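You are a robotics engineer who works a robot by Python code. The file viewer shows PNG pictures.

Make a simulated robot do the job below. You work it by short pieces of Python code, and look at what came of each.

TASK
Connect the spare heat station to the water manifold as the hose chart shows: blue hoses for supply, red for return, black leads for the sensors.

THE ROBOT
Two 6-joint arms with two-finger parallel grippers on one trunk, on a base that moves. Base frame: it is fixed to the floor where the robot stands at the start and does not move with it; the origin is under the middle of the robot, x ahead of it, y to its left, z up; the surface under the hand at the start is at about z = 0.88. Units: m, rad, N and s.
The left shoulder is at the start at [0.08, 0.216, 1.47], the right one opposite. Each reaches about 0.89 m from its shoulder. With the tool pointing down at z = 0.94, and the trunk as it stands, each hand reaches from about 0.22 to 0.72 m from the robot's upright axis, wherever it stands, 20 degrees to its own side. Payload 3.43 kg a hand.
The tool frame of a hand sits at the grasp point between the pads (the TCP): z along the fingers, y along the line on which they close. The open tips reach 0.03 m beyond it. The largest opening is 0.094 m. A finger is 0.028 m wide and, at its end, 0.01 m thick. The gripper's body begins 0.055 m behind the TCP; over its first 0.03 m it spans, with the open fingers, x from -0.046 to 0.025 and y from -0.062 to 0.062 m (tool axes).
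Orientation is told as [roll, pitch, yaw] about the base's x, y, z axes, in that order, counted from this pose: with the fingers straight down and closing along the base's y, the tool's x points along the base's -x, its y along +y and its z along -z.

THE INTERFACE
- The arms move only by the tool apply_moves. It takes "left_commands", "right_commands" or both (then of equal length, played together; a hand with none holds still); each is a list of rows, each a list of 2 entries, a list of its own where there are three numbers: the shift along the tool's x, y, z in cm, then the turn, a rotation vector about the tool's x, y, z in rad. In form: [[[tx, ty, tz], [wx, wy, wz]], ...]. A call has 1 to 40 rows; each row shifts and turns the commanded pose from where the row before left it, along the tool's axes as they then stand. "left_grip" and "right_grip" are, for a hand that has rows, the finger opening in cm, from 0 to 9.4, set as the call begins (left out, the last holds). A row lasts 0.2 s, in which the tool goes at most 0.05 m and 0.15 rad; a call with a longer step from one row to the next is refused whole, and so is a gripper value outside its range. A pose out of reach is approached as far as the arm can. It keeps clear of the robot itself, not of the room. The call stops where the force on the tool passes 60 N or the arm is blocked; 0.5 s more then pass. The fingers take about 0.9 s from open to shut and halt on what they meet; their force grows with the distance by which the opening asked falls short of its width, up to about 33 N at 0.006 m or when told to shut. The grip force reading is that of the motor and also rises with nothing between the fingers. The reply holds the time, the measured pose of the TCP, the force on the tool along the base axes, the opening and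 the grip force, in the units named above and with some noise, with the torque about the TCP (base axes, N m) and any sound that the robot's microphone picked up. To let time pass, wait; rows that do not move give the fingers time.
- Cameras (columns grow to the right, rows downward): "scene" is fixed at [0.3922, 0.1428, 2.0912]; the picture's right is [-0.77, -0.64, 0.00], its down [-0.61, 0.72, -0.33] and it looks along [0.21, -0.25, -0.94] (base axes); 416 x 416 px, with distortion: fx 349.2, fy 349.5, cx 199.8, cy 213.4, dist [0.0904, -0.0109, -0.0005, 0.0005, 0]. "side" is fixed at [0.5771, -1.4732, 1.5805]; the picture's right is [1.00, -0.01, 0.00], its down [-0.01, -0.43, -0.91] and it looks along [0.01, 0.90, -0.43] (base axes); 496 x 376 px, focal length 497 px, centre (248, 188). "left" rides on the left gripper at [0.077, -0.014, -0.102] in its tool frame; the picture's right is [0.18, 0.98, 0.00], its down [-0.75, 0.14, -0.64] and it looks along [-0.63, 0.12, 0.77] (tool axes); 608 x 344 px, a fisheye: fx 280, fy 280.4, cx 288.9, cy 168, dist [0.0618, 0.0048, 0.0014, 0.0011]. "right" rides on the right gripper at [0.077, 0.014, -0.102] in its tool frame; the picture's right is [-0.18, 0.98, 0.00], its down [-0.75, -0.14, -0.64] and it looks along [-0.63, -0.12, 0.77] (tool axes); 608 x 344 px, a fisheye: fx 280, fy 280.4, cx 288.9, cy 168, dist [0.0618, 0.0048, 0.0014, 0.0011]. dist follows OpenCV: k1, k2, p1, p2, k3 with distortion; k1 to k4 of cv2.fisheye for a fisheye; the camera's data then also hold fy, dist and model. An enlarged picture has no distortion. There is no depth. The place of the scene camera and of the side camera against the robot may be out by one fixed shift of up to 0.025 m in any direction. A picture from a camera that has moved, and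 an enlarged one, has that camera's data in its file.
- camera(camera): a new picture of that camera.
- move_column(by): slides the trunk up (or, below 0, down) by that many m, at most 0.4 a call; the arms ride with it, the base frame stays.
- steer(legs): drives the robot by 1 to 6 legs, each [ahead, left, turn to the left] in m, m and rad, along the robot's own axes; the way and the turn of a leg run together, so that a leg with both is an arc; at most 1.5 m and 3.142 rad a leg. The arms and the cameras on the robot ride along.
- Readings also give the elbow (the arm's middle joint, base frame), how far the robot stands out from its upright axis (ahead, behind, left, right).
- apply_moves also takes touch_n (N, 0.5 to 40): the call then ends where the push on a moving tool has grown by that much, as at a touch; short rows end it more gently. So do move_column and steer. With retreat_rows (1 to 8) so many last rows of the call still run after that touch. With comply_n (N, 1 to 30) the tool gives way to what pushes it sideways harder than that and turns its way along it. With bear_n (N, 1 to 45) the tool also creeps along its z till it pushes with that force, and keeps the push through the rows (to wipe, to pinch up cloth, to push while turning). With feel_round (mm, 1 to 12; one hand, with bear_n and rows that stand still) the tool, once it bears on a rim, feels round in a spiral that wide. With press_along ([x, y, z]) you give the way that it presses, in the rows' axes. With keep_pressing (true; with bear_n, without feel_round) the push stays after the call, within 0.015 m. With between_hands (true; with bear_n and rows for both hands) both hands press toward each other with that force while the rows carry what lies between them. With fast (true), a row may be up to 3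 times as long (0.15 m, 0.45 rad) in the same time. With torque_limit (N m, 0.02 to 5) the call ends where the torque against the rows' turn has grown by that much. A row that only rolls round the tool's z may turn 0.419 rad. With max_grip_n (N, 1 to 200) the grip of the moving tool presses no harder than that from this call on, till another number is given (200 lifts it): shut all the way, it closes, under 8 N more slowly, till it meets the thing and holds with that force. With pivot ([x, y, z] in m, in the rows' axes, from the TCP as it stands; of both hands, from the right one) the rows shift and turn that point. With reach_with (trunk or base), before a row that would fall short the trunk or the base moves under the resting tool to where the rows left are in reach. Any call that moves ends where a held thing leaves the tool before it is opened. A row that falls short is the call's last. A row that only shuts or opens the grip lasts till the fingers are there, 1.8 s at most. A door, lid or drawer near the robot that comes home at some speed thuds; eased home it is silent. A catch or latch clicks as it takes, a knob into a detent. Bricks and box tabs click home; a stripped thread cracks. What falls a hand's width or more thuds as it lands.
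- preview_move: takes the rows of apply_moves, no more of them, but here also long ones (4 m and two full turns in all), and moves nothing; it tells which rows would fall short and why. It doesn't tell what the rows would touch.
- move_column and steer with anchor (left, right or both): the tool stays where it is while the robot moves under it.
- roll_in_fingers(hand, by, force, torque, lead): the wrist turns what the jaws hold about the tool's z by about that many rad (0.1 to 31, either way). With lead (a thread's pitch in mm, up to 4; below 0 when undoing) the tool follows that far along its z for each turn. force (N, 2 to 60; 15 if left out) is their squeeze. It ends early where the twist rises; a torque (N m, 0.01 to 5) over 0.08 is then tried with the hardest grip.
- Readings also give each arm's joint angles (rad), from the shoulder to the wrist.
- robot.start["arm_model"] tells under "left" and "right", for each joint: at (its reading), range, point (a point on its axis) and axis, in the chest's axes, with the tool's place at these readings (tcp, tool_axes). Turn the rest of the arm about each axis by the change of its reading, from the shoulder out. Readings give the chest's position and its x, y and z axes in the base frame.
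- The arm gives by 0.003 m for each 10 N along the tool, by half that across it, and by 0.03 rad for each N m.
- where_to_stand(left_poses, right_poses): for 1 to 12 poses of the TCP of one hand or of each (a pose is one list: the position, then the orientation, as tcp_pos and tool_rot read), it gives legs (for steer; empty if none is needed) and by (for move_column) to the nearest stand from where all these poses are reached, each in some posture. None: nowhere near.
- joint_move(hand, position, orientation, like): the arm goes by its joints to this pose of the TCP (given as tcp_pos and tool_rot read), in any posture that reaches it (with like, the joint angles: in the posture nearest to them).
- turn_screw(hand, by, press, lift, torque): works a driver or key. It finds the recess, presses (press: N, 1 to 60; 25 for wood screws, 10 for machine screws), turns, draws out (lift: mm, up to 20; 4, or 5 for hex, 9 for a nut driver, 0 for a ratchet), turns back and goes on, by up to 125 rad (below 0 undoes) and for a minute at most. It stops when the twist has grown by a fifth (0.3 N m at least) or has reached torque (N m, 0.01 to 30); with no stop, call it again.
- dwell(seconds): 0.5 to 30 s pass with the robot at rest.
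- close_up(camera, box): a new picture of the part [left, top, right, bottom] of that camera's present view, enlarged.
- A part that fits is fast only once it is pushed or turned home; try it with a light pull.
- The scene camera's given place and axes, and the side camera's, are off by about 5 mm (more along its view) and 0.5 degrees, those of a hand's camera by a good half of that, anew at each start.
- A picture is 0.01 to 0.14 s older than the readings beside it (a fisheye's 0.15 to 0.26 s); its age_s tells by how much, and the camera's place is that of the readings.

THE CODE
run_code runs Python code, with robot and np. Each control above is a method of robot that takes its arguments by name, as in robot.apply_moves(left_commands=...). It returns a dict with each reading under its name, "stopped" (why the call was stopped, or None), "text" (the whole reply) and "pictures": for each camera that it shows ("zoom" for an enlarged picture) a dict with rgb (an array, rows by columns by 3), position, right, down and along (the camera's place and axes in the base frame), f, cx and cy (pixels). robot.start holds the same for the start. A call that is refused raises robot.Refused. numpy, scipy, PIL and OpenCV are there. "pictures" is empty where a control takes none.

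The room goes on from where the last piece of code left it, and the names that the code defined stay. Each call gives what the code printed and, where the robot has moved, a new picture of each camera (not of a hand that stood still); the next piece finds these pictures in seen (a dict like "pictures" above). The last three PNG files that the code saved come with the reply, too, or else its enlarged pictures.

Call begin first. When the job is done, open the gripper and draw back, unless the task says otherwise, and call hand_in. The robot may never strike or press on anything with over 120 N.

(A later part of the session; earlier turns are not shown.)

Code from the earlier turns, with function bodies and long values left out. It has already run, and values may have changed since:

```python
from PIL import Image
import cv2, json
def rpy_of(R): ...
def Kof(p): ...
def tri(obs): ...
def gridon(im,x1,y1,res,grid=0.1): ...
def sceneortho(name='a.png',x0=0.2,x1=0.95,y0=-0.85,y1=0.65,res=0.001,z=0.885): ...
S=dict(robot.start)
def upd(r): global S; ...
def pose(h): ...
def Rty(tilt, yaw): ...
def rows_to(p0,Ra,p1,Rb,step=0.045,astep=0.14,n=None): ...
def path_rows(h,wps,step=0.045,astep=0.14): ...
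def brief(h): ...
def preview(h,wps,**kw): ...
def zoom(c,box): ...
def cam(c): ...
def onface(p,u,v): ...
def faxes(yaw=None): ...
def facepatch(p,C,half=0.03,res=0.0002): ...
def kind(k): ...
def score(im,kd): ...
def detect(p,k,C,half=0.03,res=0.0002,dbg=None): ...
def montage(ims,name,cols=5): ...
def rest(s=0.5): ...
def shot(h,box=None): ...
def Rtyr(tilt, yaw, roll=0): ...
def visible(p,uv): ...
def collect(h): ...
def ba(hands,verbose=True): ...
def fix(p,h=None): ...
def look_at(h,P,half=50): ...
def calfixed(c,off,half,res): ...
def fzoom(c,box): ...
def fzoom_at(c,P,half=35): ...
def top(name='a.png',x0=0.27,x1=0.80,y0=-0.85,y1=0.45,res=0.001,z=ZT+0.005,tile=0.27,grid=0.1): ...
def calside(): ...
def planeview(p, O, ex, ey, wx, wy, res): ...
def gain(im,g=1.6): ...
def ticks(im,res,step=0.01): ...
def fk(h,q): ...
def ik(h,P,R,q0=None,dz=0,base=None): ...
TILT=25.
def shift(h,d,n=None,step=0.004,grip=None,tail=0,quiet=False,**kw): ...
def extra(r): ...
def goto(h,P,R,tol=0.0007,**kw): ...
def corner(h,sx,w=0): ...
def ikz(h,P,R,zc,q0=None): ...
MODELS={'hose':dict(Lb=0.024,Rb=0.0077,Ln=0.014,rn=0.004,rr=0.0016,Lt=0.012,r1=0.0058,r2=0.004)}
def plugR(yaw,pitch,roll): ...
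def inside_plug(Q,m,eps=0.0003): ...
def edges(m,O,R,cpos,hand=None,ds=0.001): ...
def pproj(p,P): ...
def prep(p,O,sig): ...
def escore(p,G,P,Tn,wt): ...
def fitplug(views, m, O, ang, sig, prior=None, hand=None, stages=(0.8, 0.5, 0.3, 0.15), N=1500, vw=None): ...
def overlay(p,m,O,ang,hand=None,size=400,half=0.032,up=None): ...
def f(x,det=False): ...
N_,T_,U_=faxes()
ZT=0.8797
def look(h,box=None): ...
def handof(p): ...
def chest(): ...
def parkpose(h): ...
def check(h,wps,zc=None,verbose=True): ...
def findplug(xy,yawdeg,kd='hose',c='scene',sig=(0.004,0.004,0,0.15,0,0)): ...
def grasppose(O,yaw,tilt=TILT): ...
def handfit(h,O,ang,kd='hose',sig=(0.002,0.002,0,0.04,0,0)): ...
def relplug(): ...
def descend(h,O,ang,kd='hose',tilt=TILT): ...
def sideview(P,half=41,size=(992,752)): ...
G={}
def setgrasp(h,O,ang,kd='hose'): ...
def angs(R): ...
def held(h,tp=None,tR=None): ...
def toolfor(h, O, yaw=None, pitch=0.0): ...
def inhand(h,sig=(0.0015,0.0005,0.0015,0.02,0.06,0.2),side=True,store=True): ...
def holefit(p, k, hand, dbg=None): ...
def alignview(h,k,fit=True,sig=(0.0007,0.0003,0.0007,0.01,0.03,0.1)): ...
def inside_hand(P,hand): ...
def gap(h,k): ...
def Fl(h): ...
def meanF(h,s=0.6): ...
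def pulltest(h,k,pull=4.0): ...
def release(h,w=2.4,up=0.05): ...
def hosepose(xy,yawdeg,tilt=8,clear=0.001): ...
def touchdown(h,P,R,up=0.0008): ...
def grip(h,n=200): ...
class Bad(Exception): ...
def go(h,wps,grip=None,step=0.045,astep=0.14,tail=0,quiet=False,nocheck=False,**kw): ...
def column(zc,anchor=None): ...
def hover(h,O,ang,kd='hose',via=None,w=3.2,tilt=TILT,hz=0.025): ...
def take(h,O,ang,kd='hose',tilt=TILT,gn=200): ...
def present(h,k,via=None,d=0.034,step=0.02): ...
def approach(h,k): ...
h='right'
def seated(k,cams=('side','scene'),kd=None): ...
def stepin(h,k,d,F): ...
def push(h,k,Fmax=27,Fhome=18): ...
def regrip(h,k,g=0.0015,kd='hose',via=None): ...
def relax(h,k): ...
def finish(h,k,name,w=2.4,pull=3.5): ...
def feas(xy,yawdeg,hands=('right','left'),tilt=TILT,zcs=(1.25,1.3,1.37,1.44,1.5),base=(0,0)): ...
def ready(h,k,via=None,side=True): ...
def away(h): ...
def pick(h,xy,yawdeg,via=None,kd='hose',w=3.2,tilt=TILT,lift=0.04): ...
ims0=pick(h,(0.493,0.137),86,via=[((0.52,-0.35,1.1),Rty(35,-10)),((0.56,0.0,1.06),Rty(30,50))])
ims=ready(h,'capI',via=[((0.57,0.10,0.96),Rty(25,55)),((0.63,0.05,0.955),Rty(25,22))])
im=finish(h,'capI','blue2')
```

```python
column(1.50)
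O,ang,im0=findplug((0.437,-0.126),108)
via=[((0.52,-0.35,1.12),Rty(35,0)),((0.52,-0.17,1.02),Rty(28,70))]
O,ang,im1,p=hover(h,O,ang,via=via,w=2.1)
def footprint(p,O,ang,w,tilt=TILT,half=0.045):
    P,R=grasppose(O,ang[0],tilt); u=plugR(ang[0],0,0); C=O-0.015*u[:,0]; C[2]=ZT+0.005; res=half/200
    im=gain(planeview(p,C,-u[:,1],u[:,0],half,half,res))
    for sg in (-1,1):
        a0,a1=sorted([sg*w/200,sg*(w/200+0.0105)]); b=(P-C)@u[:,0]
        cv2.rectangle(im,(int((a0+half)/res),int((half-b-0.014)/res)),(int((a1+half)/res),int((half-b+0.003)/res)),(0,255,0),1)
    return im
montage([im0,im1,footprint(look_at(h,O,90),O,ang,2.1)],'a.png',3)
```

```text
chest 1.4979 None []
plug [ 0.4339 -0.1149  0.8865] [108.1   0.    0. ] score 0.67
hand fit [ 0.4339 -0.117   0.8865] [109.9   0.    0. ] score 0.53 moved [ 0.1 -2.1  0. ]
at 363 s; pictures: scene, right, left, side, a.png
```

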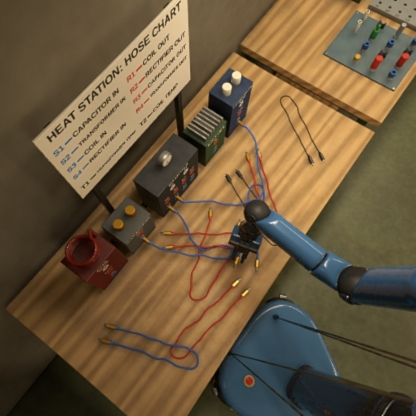

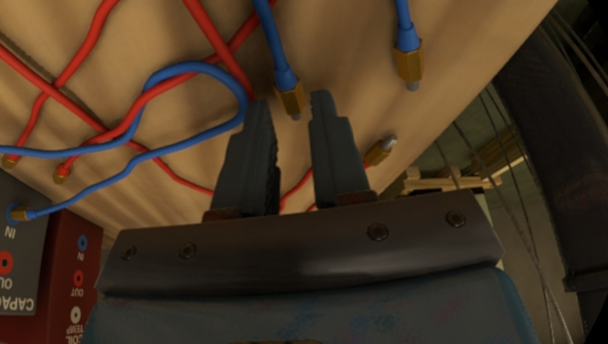

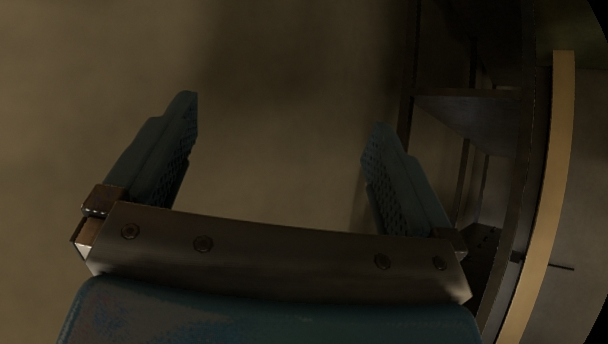

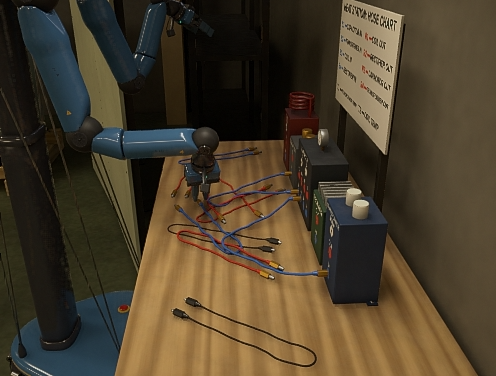

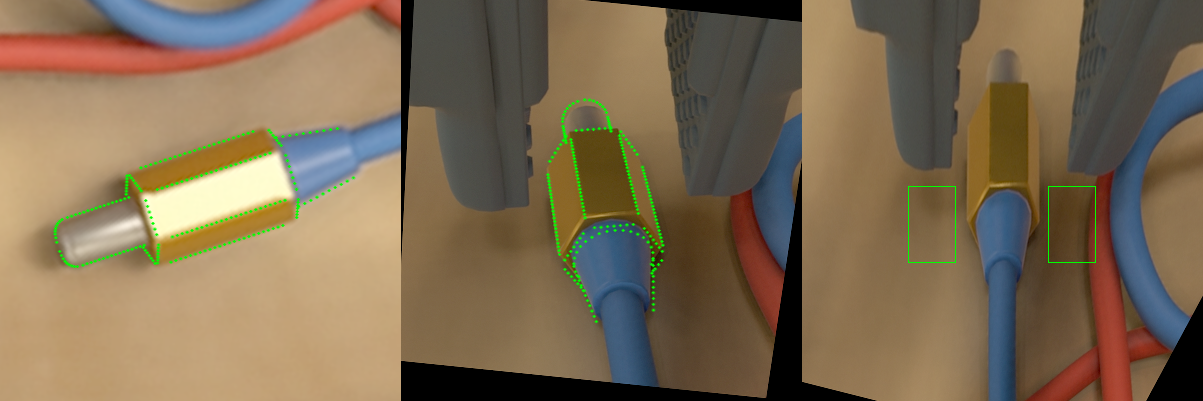

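```python
def handfit(h,O,ang,kd='hose',sig=(0.002,0.002,0,0.04,0,0)):
    m=MODELS[kd]; p=look_at(h,O+plugR(*ang)@[-0.01,0,0],51)
    O2,a2,sc=fitplug([p],m,O,ang,sig,hand=handof(p))
    if sc<0.63 or abs(ang[1])>0.01:
        sg=np.array(sig,float); sg[2]=0.0007; sg[4]=0.08; sg[5]=0.15
        O3,a3,sc3=fitplug([p],m,O2+[0,0,0.001*(abs(ang[1])<0.01)],a2,sg,hand=handof(p),N=3000)
        if sc3>sc+0.03: O2,a2,sc=O3,a3,sc3
    print('hand fit',O2,np.degrees(a2).round(1),'score %.2f'%sc,'moved',((O2-O)*1000).round(1))
    return O2,a2,overlay(p,m,O2,a2,handof(p)),p
O,ang,im1,p=handfit(h,O,ang)
im2=take(h,O,ang)
shift(h,[0,0,0.03],step=0.01,quiet=True)
go(h,[((0.45,0.08,0.955),Rty(25,90))],step=0.015,astep=0.07); rest()
montage([im1,im2],'b.png'); s1,z=sideview([0.50,-0.25,0.89],80); Image.fromarray(s1).save('a.png')
```

```text
hand fit [ 0.4339 -0.1168  0.886 ] [109.2  -4.6   0.1] score 0.70 moved [-0.1  0.2 -0.5]
touch z-P -0.8 mm [-0.1, 0.6, 1.7]
hand fit [ 0.4339 -0.1187  0.886 ] [109.5  -4.6   0.1] score 0.71 moved [ 0.  -1.9  0. ]
dz -0.6; to go along -0.9, left -1.6 mm; yaw off 0.3
right pos [ 0.4428 -0.1401  0.9145] rpy(deg) [  0.1 -24.9 109.1] F [-0.4, 0.0, 1.6] w 0.0146 gf 33.5
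grasp O tool [-9.   0.  35.6]
right pos [0.4497 0.0796 0.9564] rpy(deg) [ -0.2 -25.5  90.5] F [-0.2, -1.0, -1.6] w 0.0146 gf 33.1 | err mm [-0.3 -0.4  1.4]
at 375 s; pictures: scene, right, side, b.png, a.png
```

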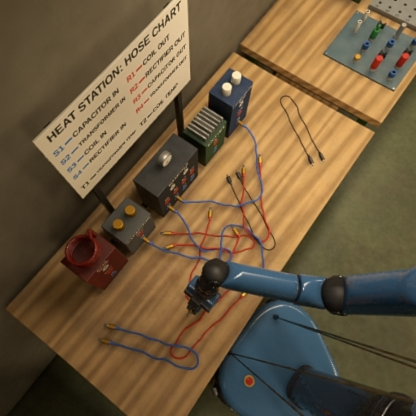

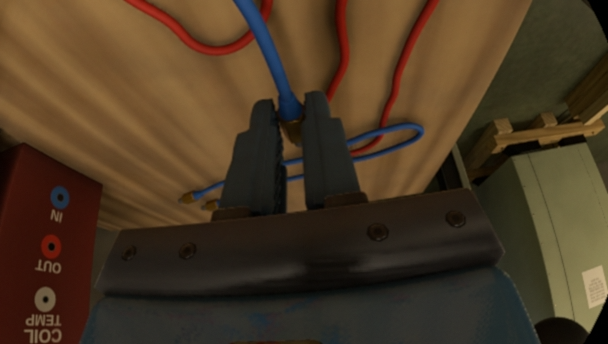

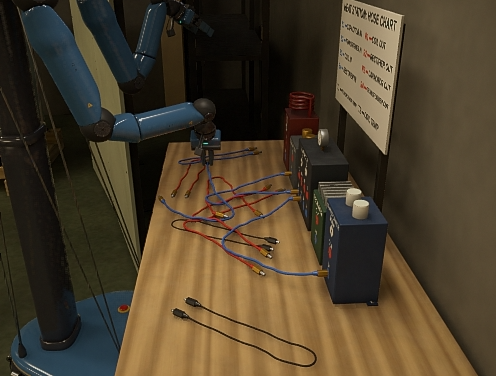

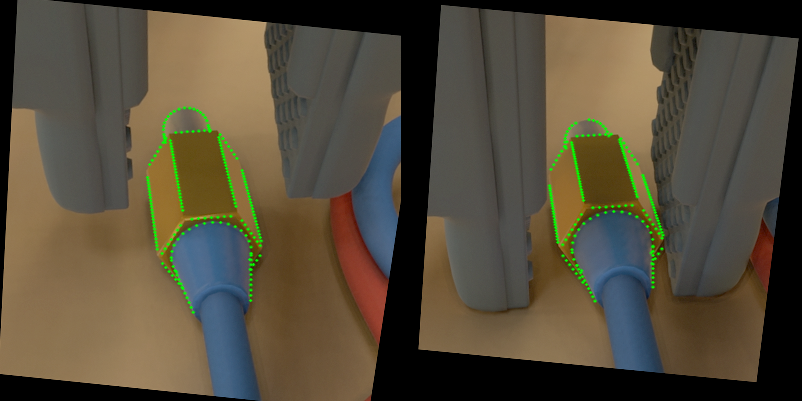

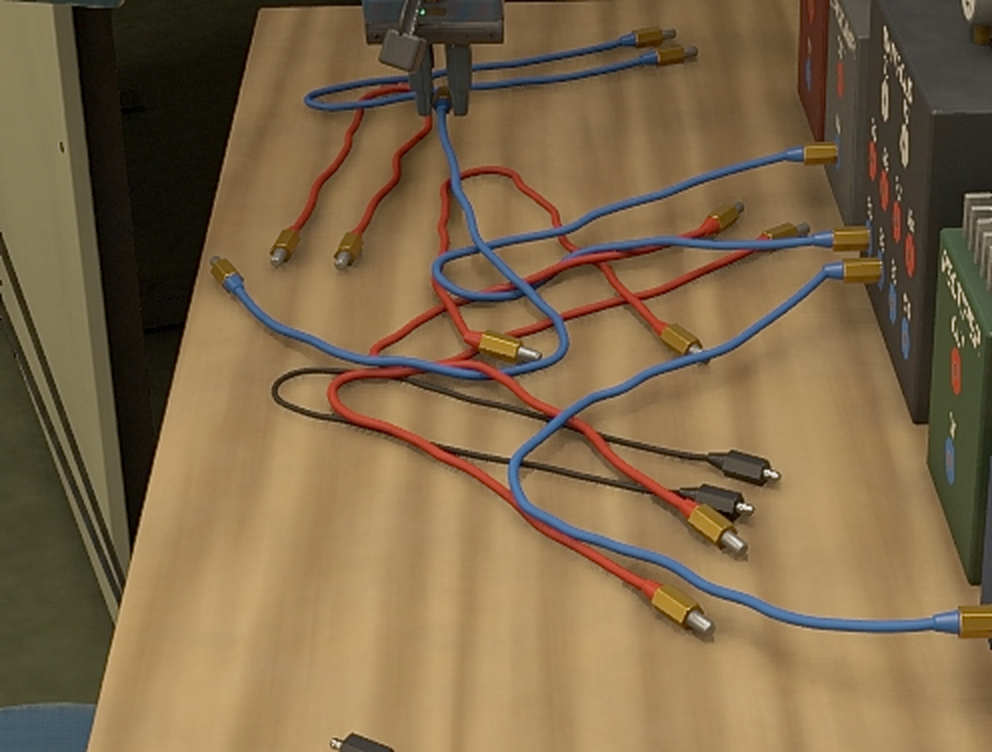

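```python
go(h,[((0.56,0.05,0.985),Rty(27,65)),((0.635,-0.06,0.99),Rty(29,35))],step=0.015,astep=0.07,quiet=True)
column(1.37,'right')
ims=ready(h,'recI',via=[((0.66,-0.22,0.99),Rty(29,8)),((0.675,-0.36,0.98),Rty(29,3))])
montage(ims,'b.png',4); s1,z=sideview([0.53,-0.27,0.89],85); Image.fromarray(s1).save('a.png')
```

```text
chest 1.3692 None []
right pos [ 0.6922 -0.4006  0.9448] rpy(deg) [ -0.1 -29.6   2.7] F [0.0, -0.3, -0.5] w 0.0146 gf 32.3
guess score 0.00 O tool [-9.   0.  35.6] tip tool [-21.2   0.   42.4] ang [ 2.7  0.1 -0.1] tip [ 0.7309 -0.3983  0.9185]
hand score 0.73 O tool [-12.    0.3  37. ] tip tool [-24.2   0.4  43.9] ang [3.1 0.2 0.9] tip [ 0.7341 -0.3978  0.9187]
side score 0.75 O tool [-12.4   0.3  36.5] tip tool [-24.6   0.4  43.4] ang [3.1 0.2 0.8] tip [ 0.7343 -0.3977  0.9194]
front face ahead of TCP 28.7 mm
 plug refit score 0.70 moved [ 0.5  0.  -0.3] dang [0.2 0.6 0.5]
 hole score 0.80 vis 0.28 off map (left -0.1, up -1.5); tip->hole: ahead 17.4 left -0.3 up -0.6 mm; yaw 0.3 pitch 0.7
 plug refit score 0.76 moved [ 0.5  0.1 -0.1] dang [ 0.2  0.7 -0.3]
 hole score 0.81 vis 0.24 off map (left -0.3, up -0.2); tip->hole: ahead 4.6 left -1.7 up -1.1 mm; yaw 0.5 pitch 0.7
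 hole score 0.80 vis 0.19 off map (left 0.2, up -0.9); tip->hole: ahead 4.4 left 0.1 up -1.3 mm; yaw 0.6 pitch 0.7
 hole score 0.80 vis 0.25 off map (left 1.0, up -1.0); tip->hole: ahead 4.0 left -0.6 up 0.6 mm; yaw 0.6 pitch 0.7
 hole score 0.80 vis 0.17 off map (left 0.2, up -1.6); tip->hole: ahead 5.1 left 0.7 up -0.7 mm; yaw 0.5 pitch 0.7
at 392 s; pictures: scene, right, left, side, b.png, a.png
```

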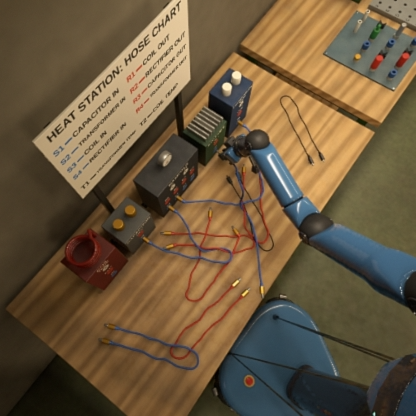

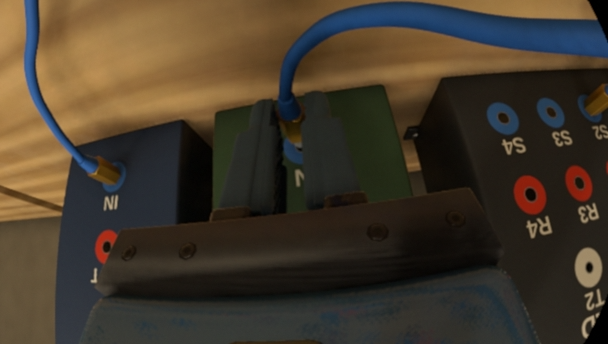

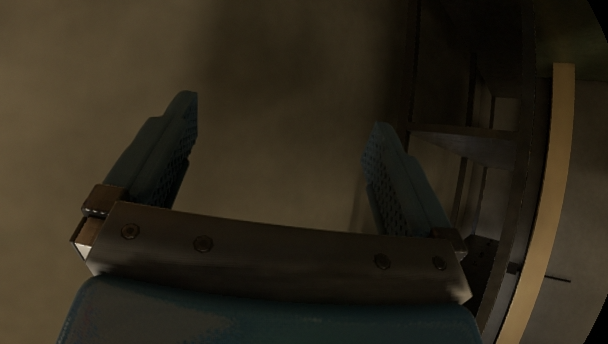

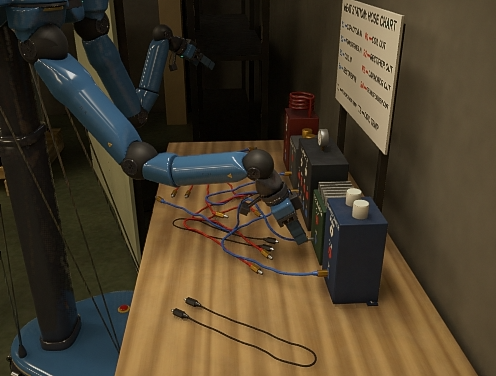

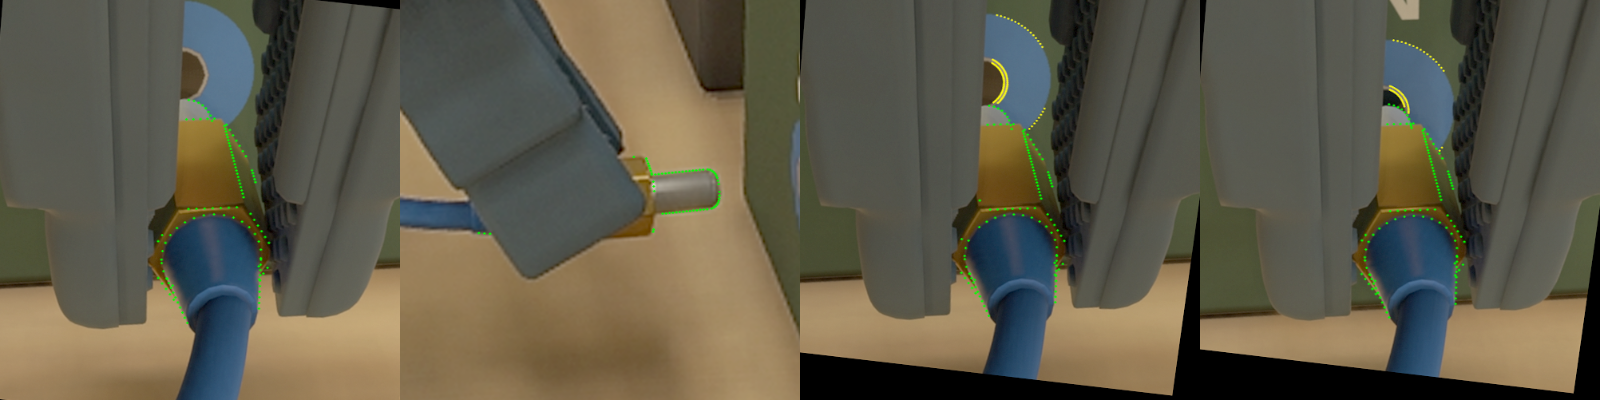

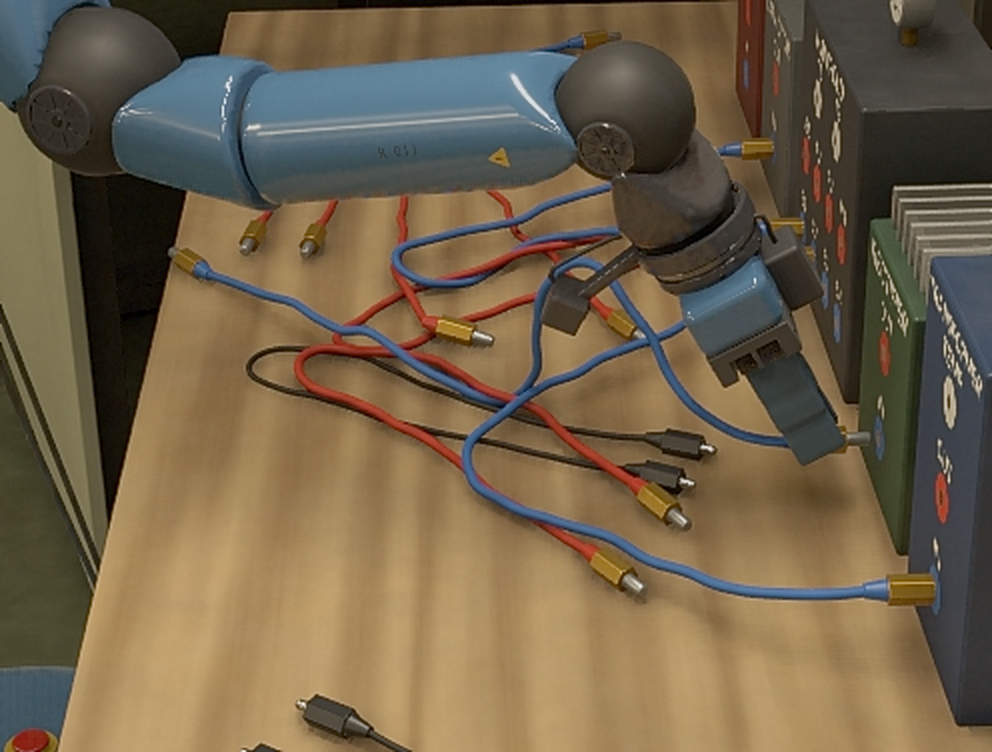

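```python
im=finish(h,'recI','blue3'); away(h)
montage([im]+seated('recI'),'b.png'); T=top('a.png',y0=-0.6,y1=0.1,res=0.0006)
s1,z=sideview([0.53,-0.27,0.89],85); Image.fromarray(s1).save('c.png')
```

```text
in: gap 9.6 [-4.5  1.3 -0.7] 
  push: gap 5.7 [-3.2  1.3 -1.2] 
  push: gap 5.5 [-7.1  0.8 -1.1] 
  push: gap 4.7 [-12.    2.4  -0.9] 
  push: gap 2.8 [-13.7   1.4  -1. ] 
  push: gap -0.5 [-10.6   1.9  -1.3] ['heard: snap']
  push: gap -0.5 [-15.1   1.7  -0.3] 
  push: gap -0.8 [-20.    2.1   1. ] 
  pull: gap -0.8 [-9.2  1.4 -0.8]
  pull: gap -1.0 [ 0.2  0.9 -1.9]
  pull: gap -0.9 [ 0.6  2.3 -2. ]
  pull: gap -0.9 [ 3.9  2.1 -1.5]
  relaxed: gap -0.9 [ 2.9  0.1 -1.5]
right pos [ 0.6949 -0.3997  0.9958] rpy(deg) [  0.2 -28.9   2.7] F [-0.3, 0.5, 0.9] w 0.0237 gf 0.1 | err mm [1.4 0.3 1.5]
recI side gap -0.2 pitch 0.3 sc 0.58 | scene gap 0.3 pitch -0.2 sc 0.57
at 419 s; pictures: scene, right, side, b.png, a.png, c.png
```

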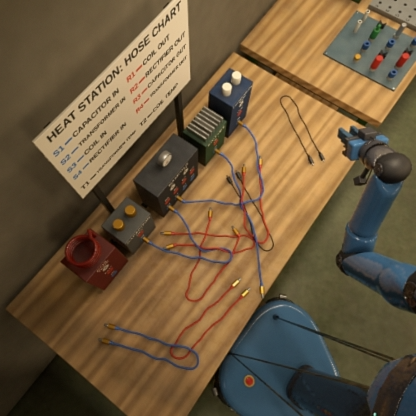

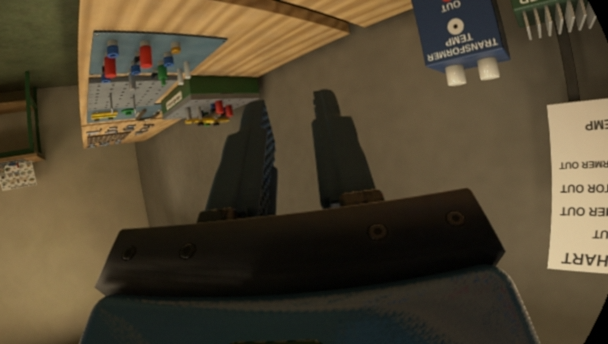

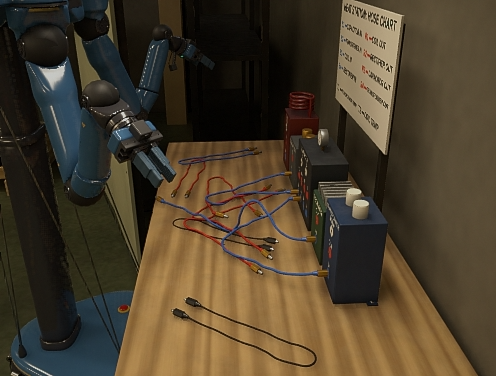

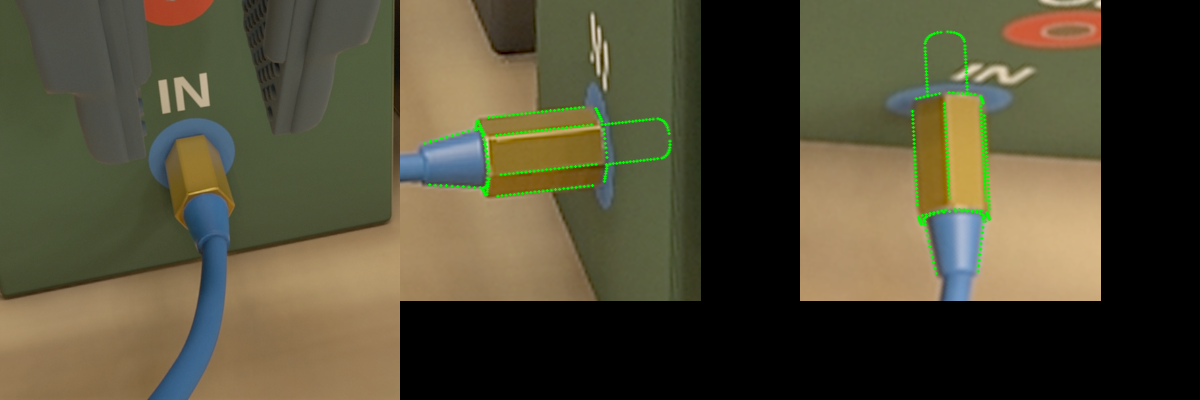

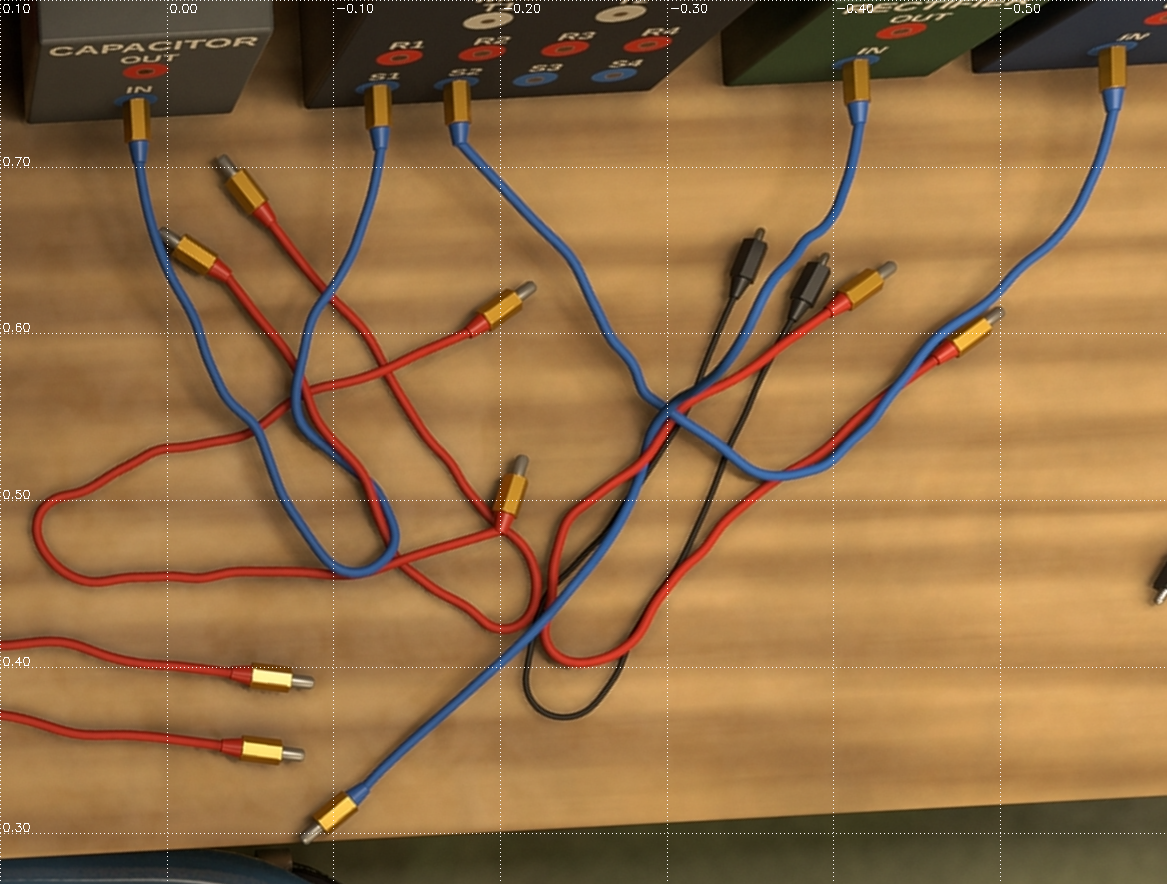

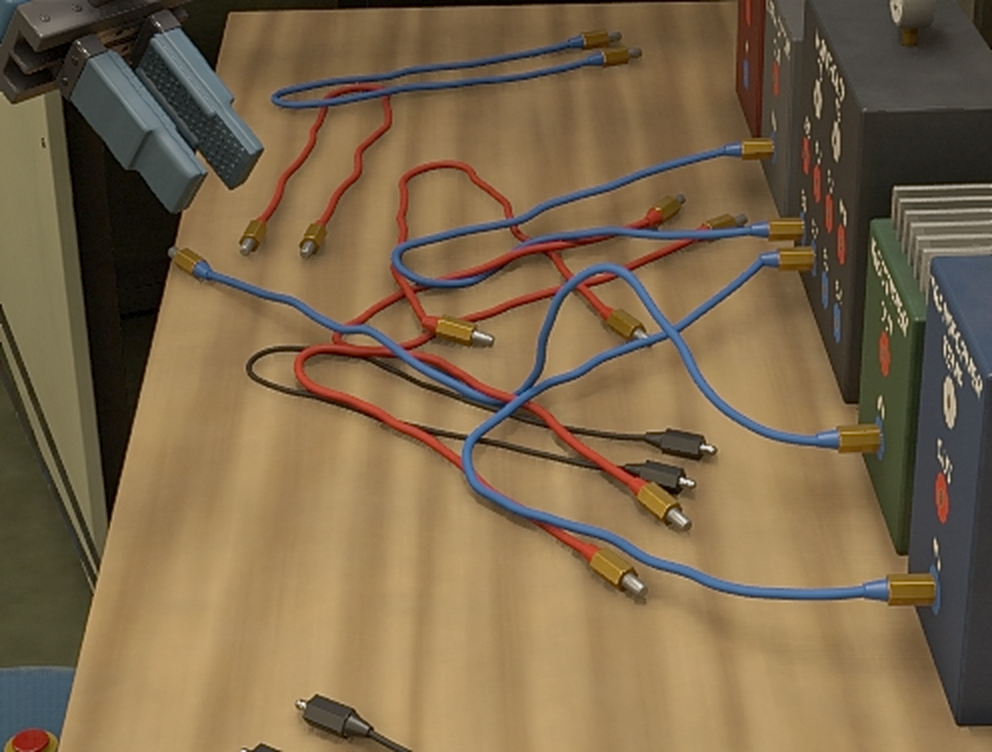

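```python
for t in (25,20,15,5,-5): print('tilt',t,end=' '); feas((0.312,-0.102),135,('right',),tilt=t,zcs=(1.44,1.505))
for xy,y in (((0.345,-0.125),95),((0.36,-0.125),80),((0.40,-0.13),85)): feas(xy,y,('right',),zcs=(1.44,1.505))
print('red1'); feas((0.395,-0.062),-95,zcs=(1.44,1.505)); feas((0.35,-0.056),-97,zcs=(1.44,1.505))
print('black2'); feas((0.46,-0.607),150,('right',),zcs=(1.37,1.44,1.505)); feas((0.437,-0.645),150,('right',),zcs=(1.37,1.44,1.505));feas((0.46,-0.607),-210,('right',),zcs=(1.37,1.44,1.505))
print('blueA'); feas((0.608,0.345),19,('left',)); feas((0.622,0.303),19)
print(S['trunk travel left (down, up)'])
```

```text
tilt 25 right (0.312, -0.102) 135 1.44:0.00/-0.17 1.50:0.19/0.02
tilt 20 right (0.312, -0.102) 135 1.44:0.04/-0.14 1.50:0.24/0.06
tilt 15 right (0.312, -0.102) 135 1.44:0.09/-0.10 1.50:0.29/0.10
tilt 5 right (0.312, -0.102) 135 1.44:0.17/-0.02 1.50:0.38/0.19
tilt -5 right (0.312, -0.102) 135 1.44:0.24/0.05 1.50:0.45/0.26
right (0.345, -0.125) 95 1.44:0.22/0.05 1.50:0.41/0.24
right (0.36, -0.125) 80 1.44:0.34/0.16 1.50:0.52/0.35
right (0.4, -0.13) 85 1.44:0.28/0.11 1.50:0.47/0.30
red1
right (0.395, -0.062) -95 1.44:-0.00/-0.17 1.50:0.20/0.01
left (0.395, -0.062) -95 1.44:0.44/0.27 1.50:0.63/0.46
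right (0.35, -0.056) -97 1.44:-0.05/-0.23 1.50:0.14/-0.04
left (0.35, -0.056) -97 1.44:0.44/0.26 1.50:0.63/0.45
black2
right (0.46, -0.607) 150 1.37:-9.00/-0.39 1.44:-9.00/-9.00 1.50:-9.00/-9.00
right (0.437, -0.645) 150 1.37:-9.00/-9.00 1.44:-9.00/-9.00 1.50:-9.00/-9.00
right (0.46, -0.607) -210 1.37:-9.00/0.06 1.44:-9.00/-9.00 1.50:-9.00/-9.00
blueA
left (0.608, 0.345) 19 1.25:0.19/0.03 1.30:0.33/0.17 1.37:0.54/0.36 1.44:0.75/0.57 1.50:0.94/0.75
right (0.622, 0.303) 19 1.25:0.20/0.38 1.30:-9.00/0.25 1.37:-9.00/-9.00 1.44:-9.00/-9.00 1.50:-9.00/-9.00
left (0.622, 0.303) 19 1.25:0.20/0.04 1.30:0.34/0.17 1.37:0.54/0.37 1.44:0.75/0.57 1.50:0.91/0.75
[-0.701, 0.139]
at 419 s; pictures: none, as the robot has not moved
```

```python
def hover(h,O,ang,kd='hose',via=None,w=3.2,tilt=TILT,hz=0.025,hi=0.07):
    P,R=grasppose(O,ang[0],tilt)
    go(h,(via or [])+[(P+[0,0,hi],R),(P+[0,0,hz],R)],grip=w,quiet=True,step=0.035); rest()
    return handfit(h,O,ang,kd,sig=(0.0025,0.0025,0,0.05,0,0))
def pick(h,xy,yawdeg,via=None,kd='hose',w=3.2,tilt=TILT,lift=0.04,hi=0.07):
    O,ang,im0=findplug(xy,yawdeg,kd)
    O,ang,im1,p=hover(h,O,ang,kd,via=via,w=w,tilt=tilt,hi=hi)
    im2=take(h,O,ang,kd,tilt)
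    shift(h,[0,0,lift],step=0.01,quiet=True); return [im0,im1,im2]
column(1.505)
ims0=pick(h,(0.312,-0.102),135,via=[((0.46,-0.35,1.12),Rty(35,0)),((0.41,-0.17,1.0),Rty(25,75))],hi=0.04,lift=0.03)
go(h,[((0.375,0.0,0.955),Rty(25,115))],step=0.012,astep=0.06); rest()
montage(ims0,'b.png'); s1,z=sideview([0.53,-0.24,0.89],85); Image.fromarray(s1).save('a.png')
```

```text
chest 1.5057 None []
plug [ 0.3047 -0.0919  0.8865] [131.1   0.    0. ] score 0.72
hand fit [ 0.307  -0.0947  0.8865] [130.7   0.    0. ] score 0.62 moved [ 2.2 -2.8  0. ]
touch z-P 0.1 mm [0.7, -0.2, 1.1]
hand fit [ 0.3064 -0.0938  0.8865] [130.   0.   0.] score 0.70 moved [-0.5  0.8  0. ]
dz 0.8; to go along 0.2, left 0.9 mm; yaw off -0.7
right pos [ 0.3254 -0.1141  0.9152] rpy(deg) [  0.3 -25.1 130.6] F [0.8, 0.6, 0.2] w 0.0145 gf 33.5
grasp O tool [-13.    0.   37.7]
right pos [0.3753 0.0011 0.9555] rpy(deg) [ -0.3 -25.  114.8] F [0.3, -0.9, -0.6] w 0.0145 gf 32.7 | err mm [0.3 1.1 0.5]
at 439 s; pictures: scene, right, left, side, b.png, a.png
```

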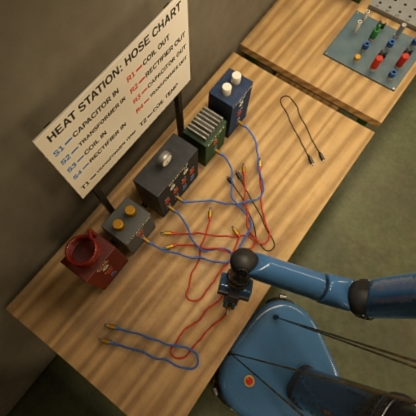

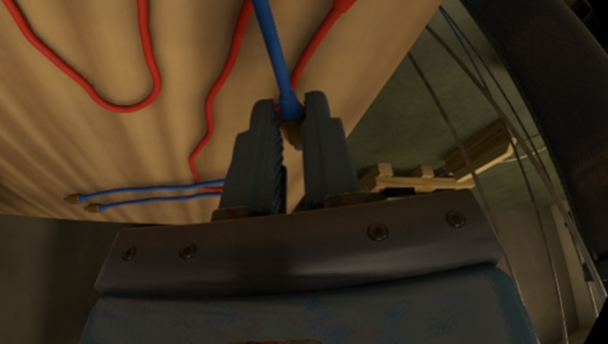

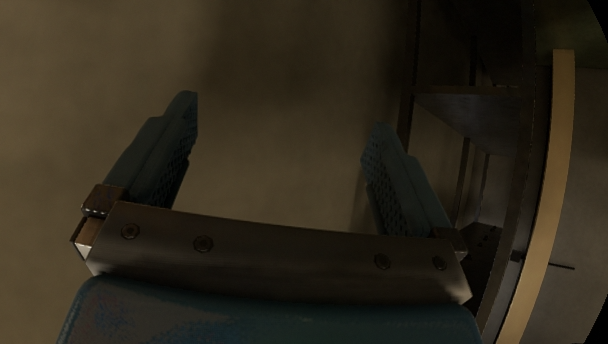

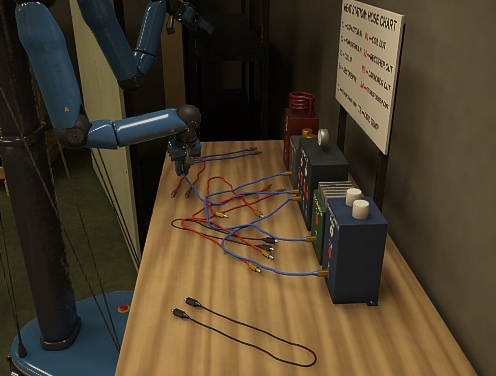

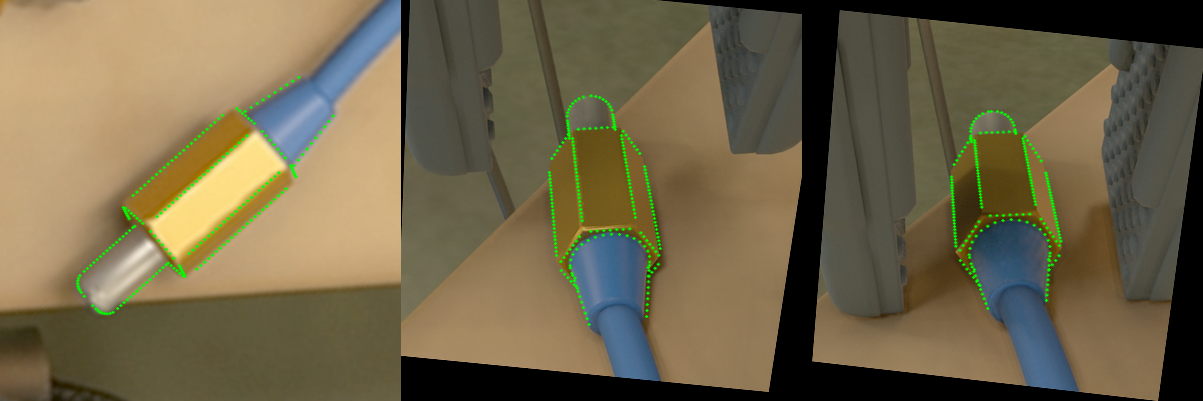

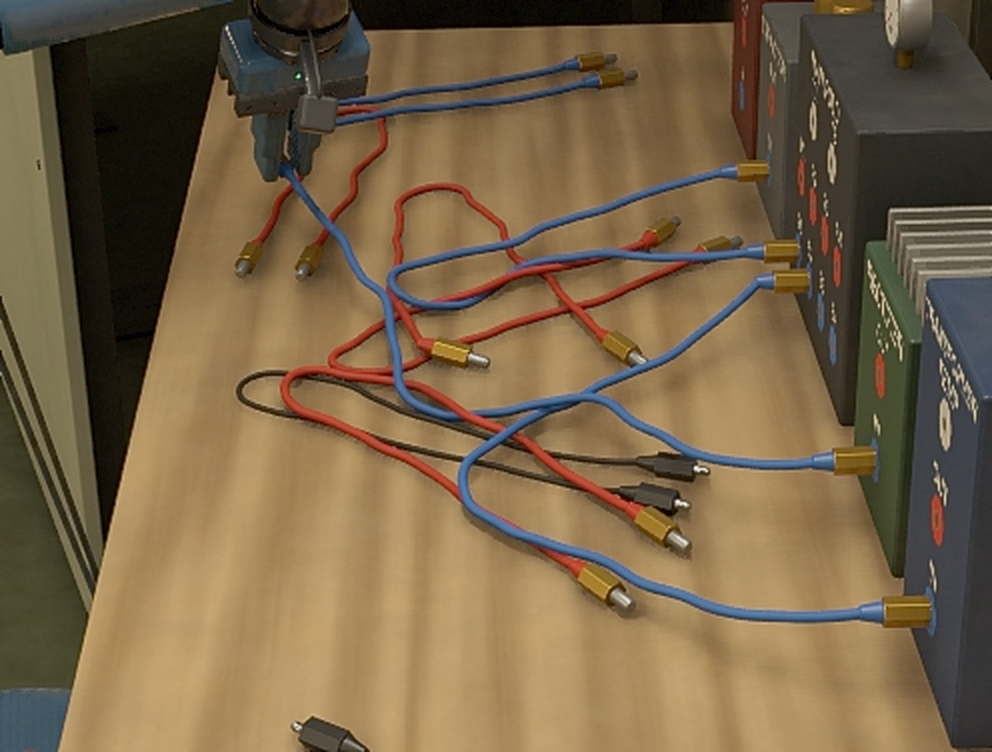

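```python
go(h,[((0.45,-0.05,0.965),Rty(25,75)),((0.55,-0.13,0.98),Rty(25,35))],step=0.012,astep=0.07,quiet=True)
column(1.40,'right')
ims=ready(h,'S4',via=[((0.63,-0.23,0.98),Rty(25,8))])
montage(ims,'b.png',4); s1,z=sideview([0.55,-0.27,0.89],85); Image.fromarray(s1).save('a.png')
```

```text
chest 1.402 None []
right pos [ 0.6833 -0.2599  0.9465] rpy(deg) [  0.1 -25.2   2.8] F [0.3, -0.2, 0.7] w 0.0145 gf 33.0
guess score 0.00 O tool [-13.   -0.   37.7] tip tool [-25.6   0.   43.7] ang [2.9 0.1 0.1] tip [ 0.7254 -0.2568  0.9185]
hand score 0.75 O tool [-14.9   0.1  38.5] tip tool [-27.6   0.1  44.4] ang [2.8 0.3 1.4] tip [ 0.7275 -0.2566  0.9186]
side score 0.72 O tool [-14.3   0.1  36.9] tip tool [-27.    0.1  42.7] ang [2.8 0.6 2.1] tip [ 0.7263 -0.2567  0.9199]
front face ahead of TCP 29.9 mm
 plug refit score 0.74 moved [ 0.2  0.1 -0. ] dang [0.2 0.3 0.6]
 hole score 0.80 vis 0.29 off map (left 0.6, up -1.4); tip->hole: ahead 16.9 left -0.5 up -0.6 mm; yaw 0.0 pitch 0.6
 plug refit score 0.69 moved [ 0.1 -0.2  0.4] dang [-0.3  2.  -2.5]
 hole score 0.80 vis 0.08 off map (left 0.8, up -1.1); tip->hole: ahead 4.0 left -0.2 up -3.6 mm; yaw -0.3 pitch 1.8
 hole score 0.81 vis 0.17 off map (left 0.8, up -0.5); tip->hole: ahead 3.7 left 0.6 up -0.0 mm; yaw -0.3 pitch 1.8
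at 452 s; pictures: scene, right, left, side, b.png, a.png
```

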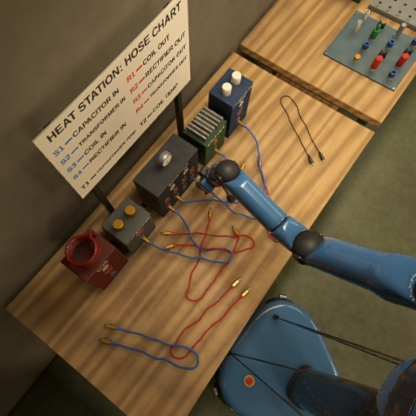

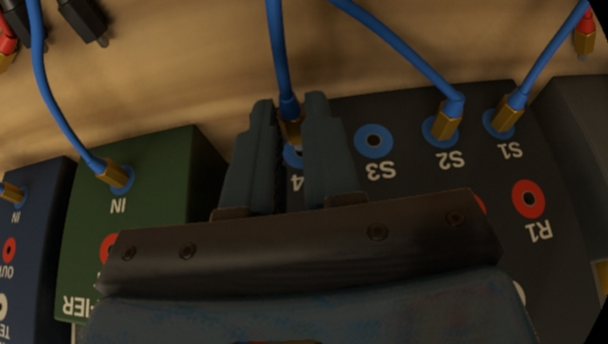

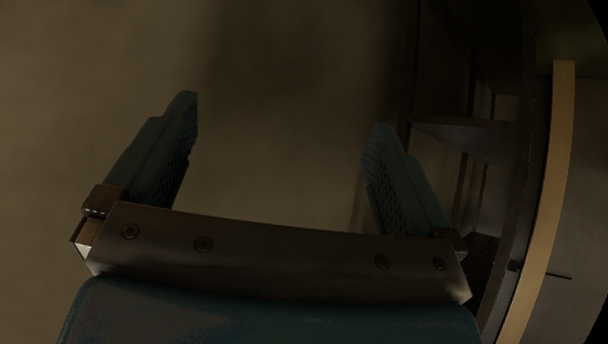

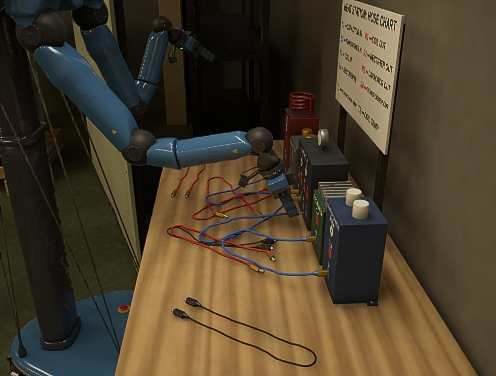

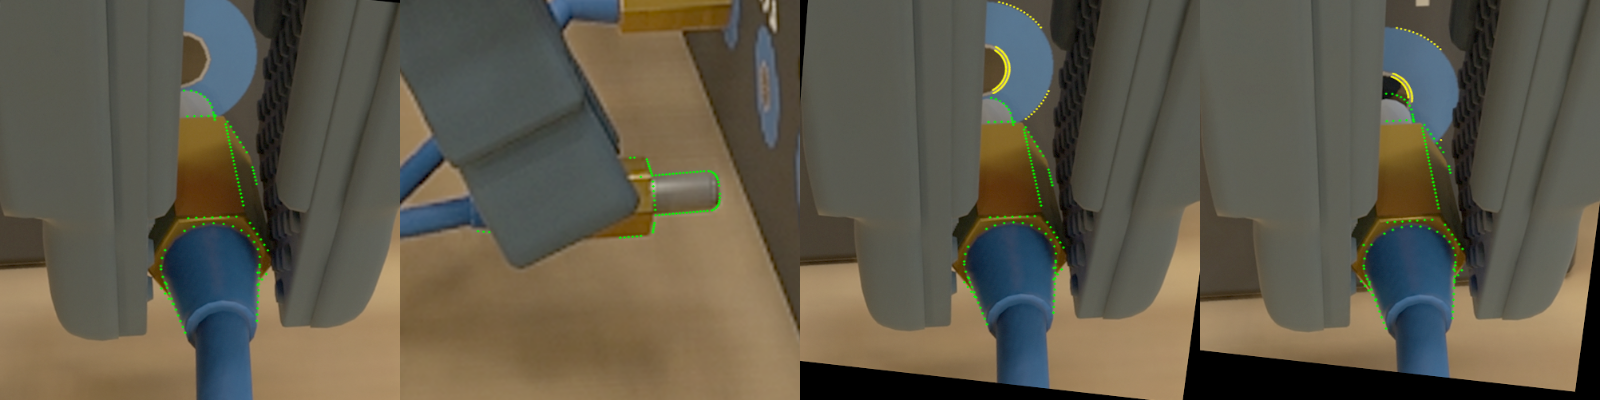

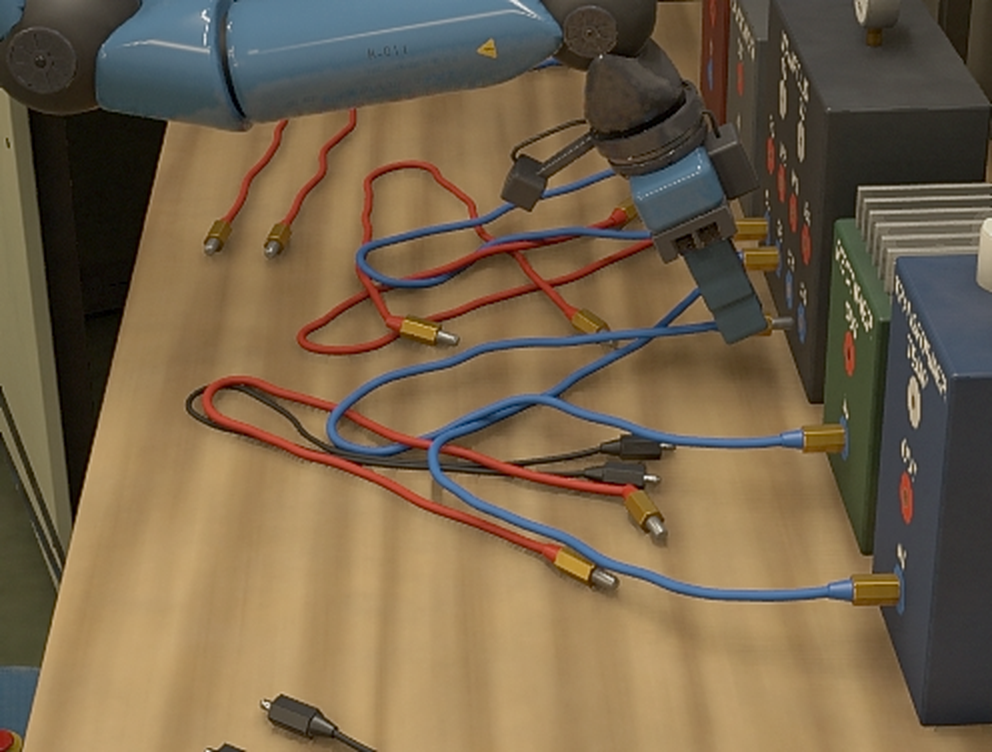

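```python
def approach(h,k):
    ims=[]; m=MODELS[G[h]['kd']]
    e,sc,im=alignview(h,k,fit=False); ims.append(im)
    shift(h,e-0.0045*N_,step=0.005,quiet=True); rest()
    return ims+[fine(h,k)]
def fine(h,k):
    for i in range(4):
        e,sc,im=alignview(h,k,fit=False)
        if sc<0.45: montage([im],'a.png',3); raise Bad('hole not seen well')
        if np.hypot(e@T_,e[2])<0.0009 or i==3: break
        shift(h,0.7*((e@T_)*T_+e[2]*U_),n=1,quiet=True); rest()
    return im
G[h]['O']=np.array([-0.0149,0.0001,0.0383]); G[h]['R']=Rty(25.2,0).T@plugR(0,np.radians(0.3),np.radians(1.4))
im0=cv2.resize(fine(h,'S4'),(400,400))
im=finish(h,'S4','blue3'); away(h)
montage([im0,im]+seated('S4'),'b.png',4); T=top('a.png',y0=-0.6,y1=0.4)
```

```text
hole score 0.80 vis 0.21 off map (left 0.8, up -0.5); tip->hole: ahead 4.1 left 0.4 up 0.7 mm; yaw -0.1 pitch -0.4
  in: gap 9.3 [-2.   0.3  0. ] 
  push: gap 8.1 [-5.6  0.6  0.4] 
  push: gap 5.6 [-5.   0.9  0.5] 
  push: gap 4.2 [-8.8  1.   2. ] 
  push: gap 2.7 [-13.7   0.    0.9] 
  push: gap -0.1 [-9.8 -0.1  0.1] ['heard: snap']
  push: gap -0.6 [-12.7  -0.1   0.8] 
  push: gap -0.8 [-18.1  -0.7   0.4] 
  push: gap -1.6 [-19.7   0.6   0.4] 
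  pull: gap -1.6 [-10.3  -0.1   1. ]
  pull: gap -2.5 [-0.5  0.8 -2.8]
  pull: gap -2.4 [ 2.5 -0.6 -1.1]
  relaxed: gap -2.4 [ 1.3  0.8 -0.5]
right pos [ 0.6868 -0.2594  0.9971] rpy(deg) [  0.3 -24.5   2.8] F [0.0, -0.3, 0.2] w 0.0237 gf 0.1 | err mm [-0.5  2.6  1. ]
S4 side gap 0.3 pitch 0.3 sc 0.56 | scene gap 0.4 pitch 0.3 sc 0.58
at 479 s; pictures: scene, right, side, b.png, a.png
```

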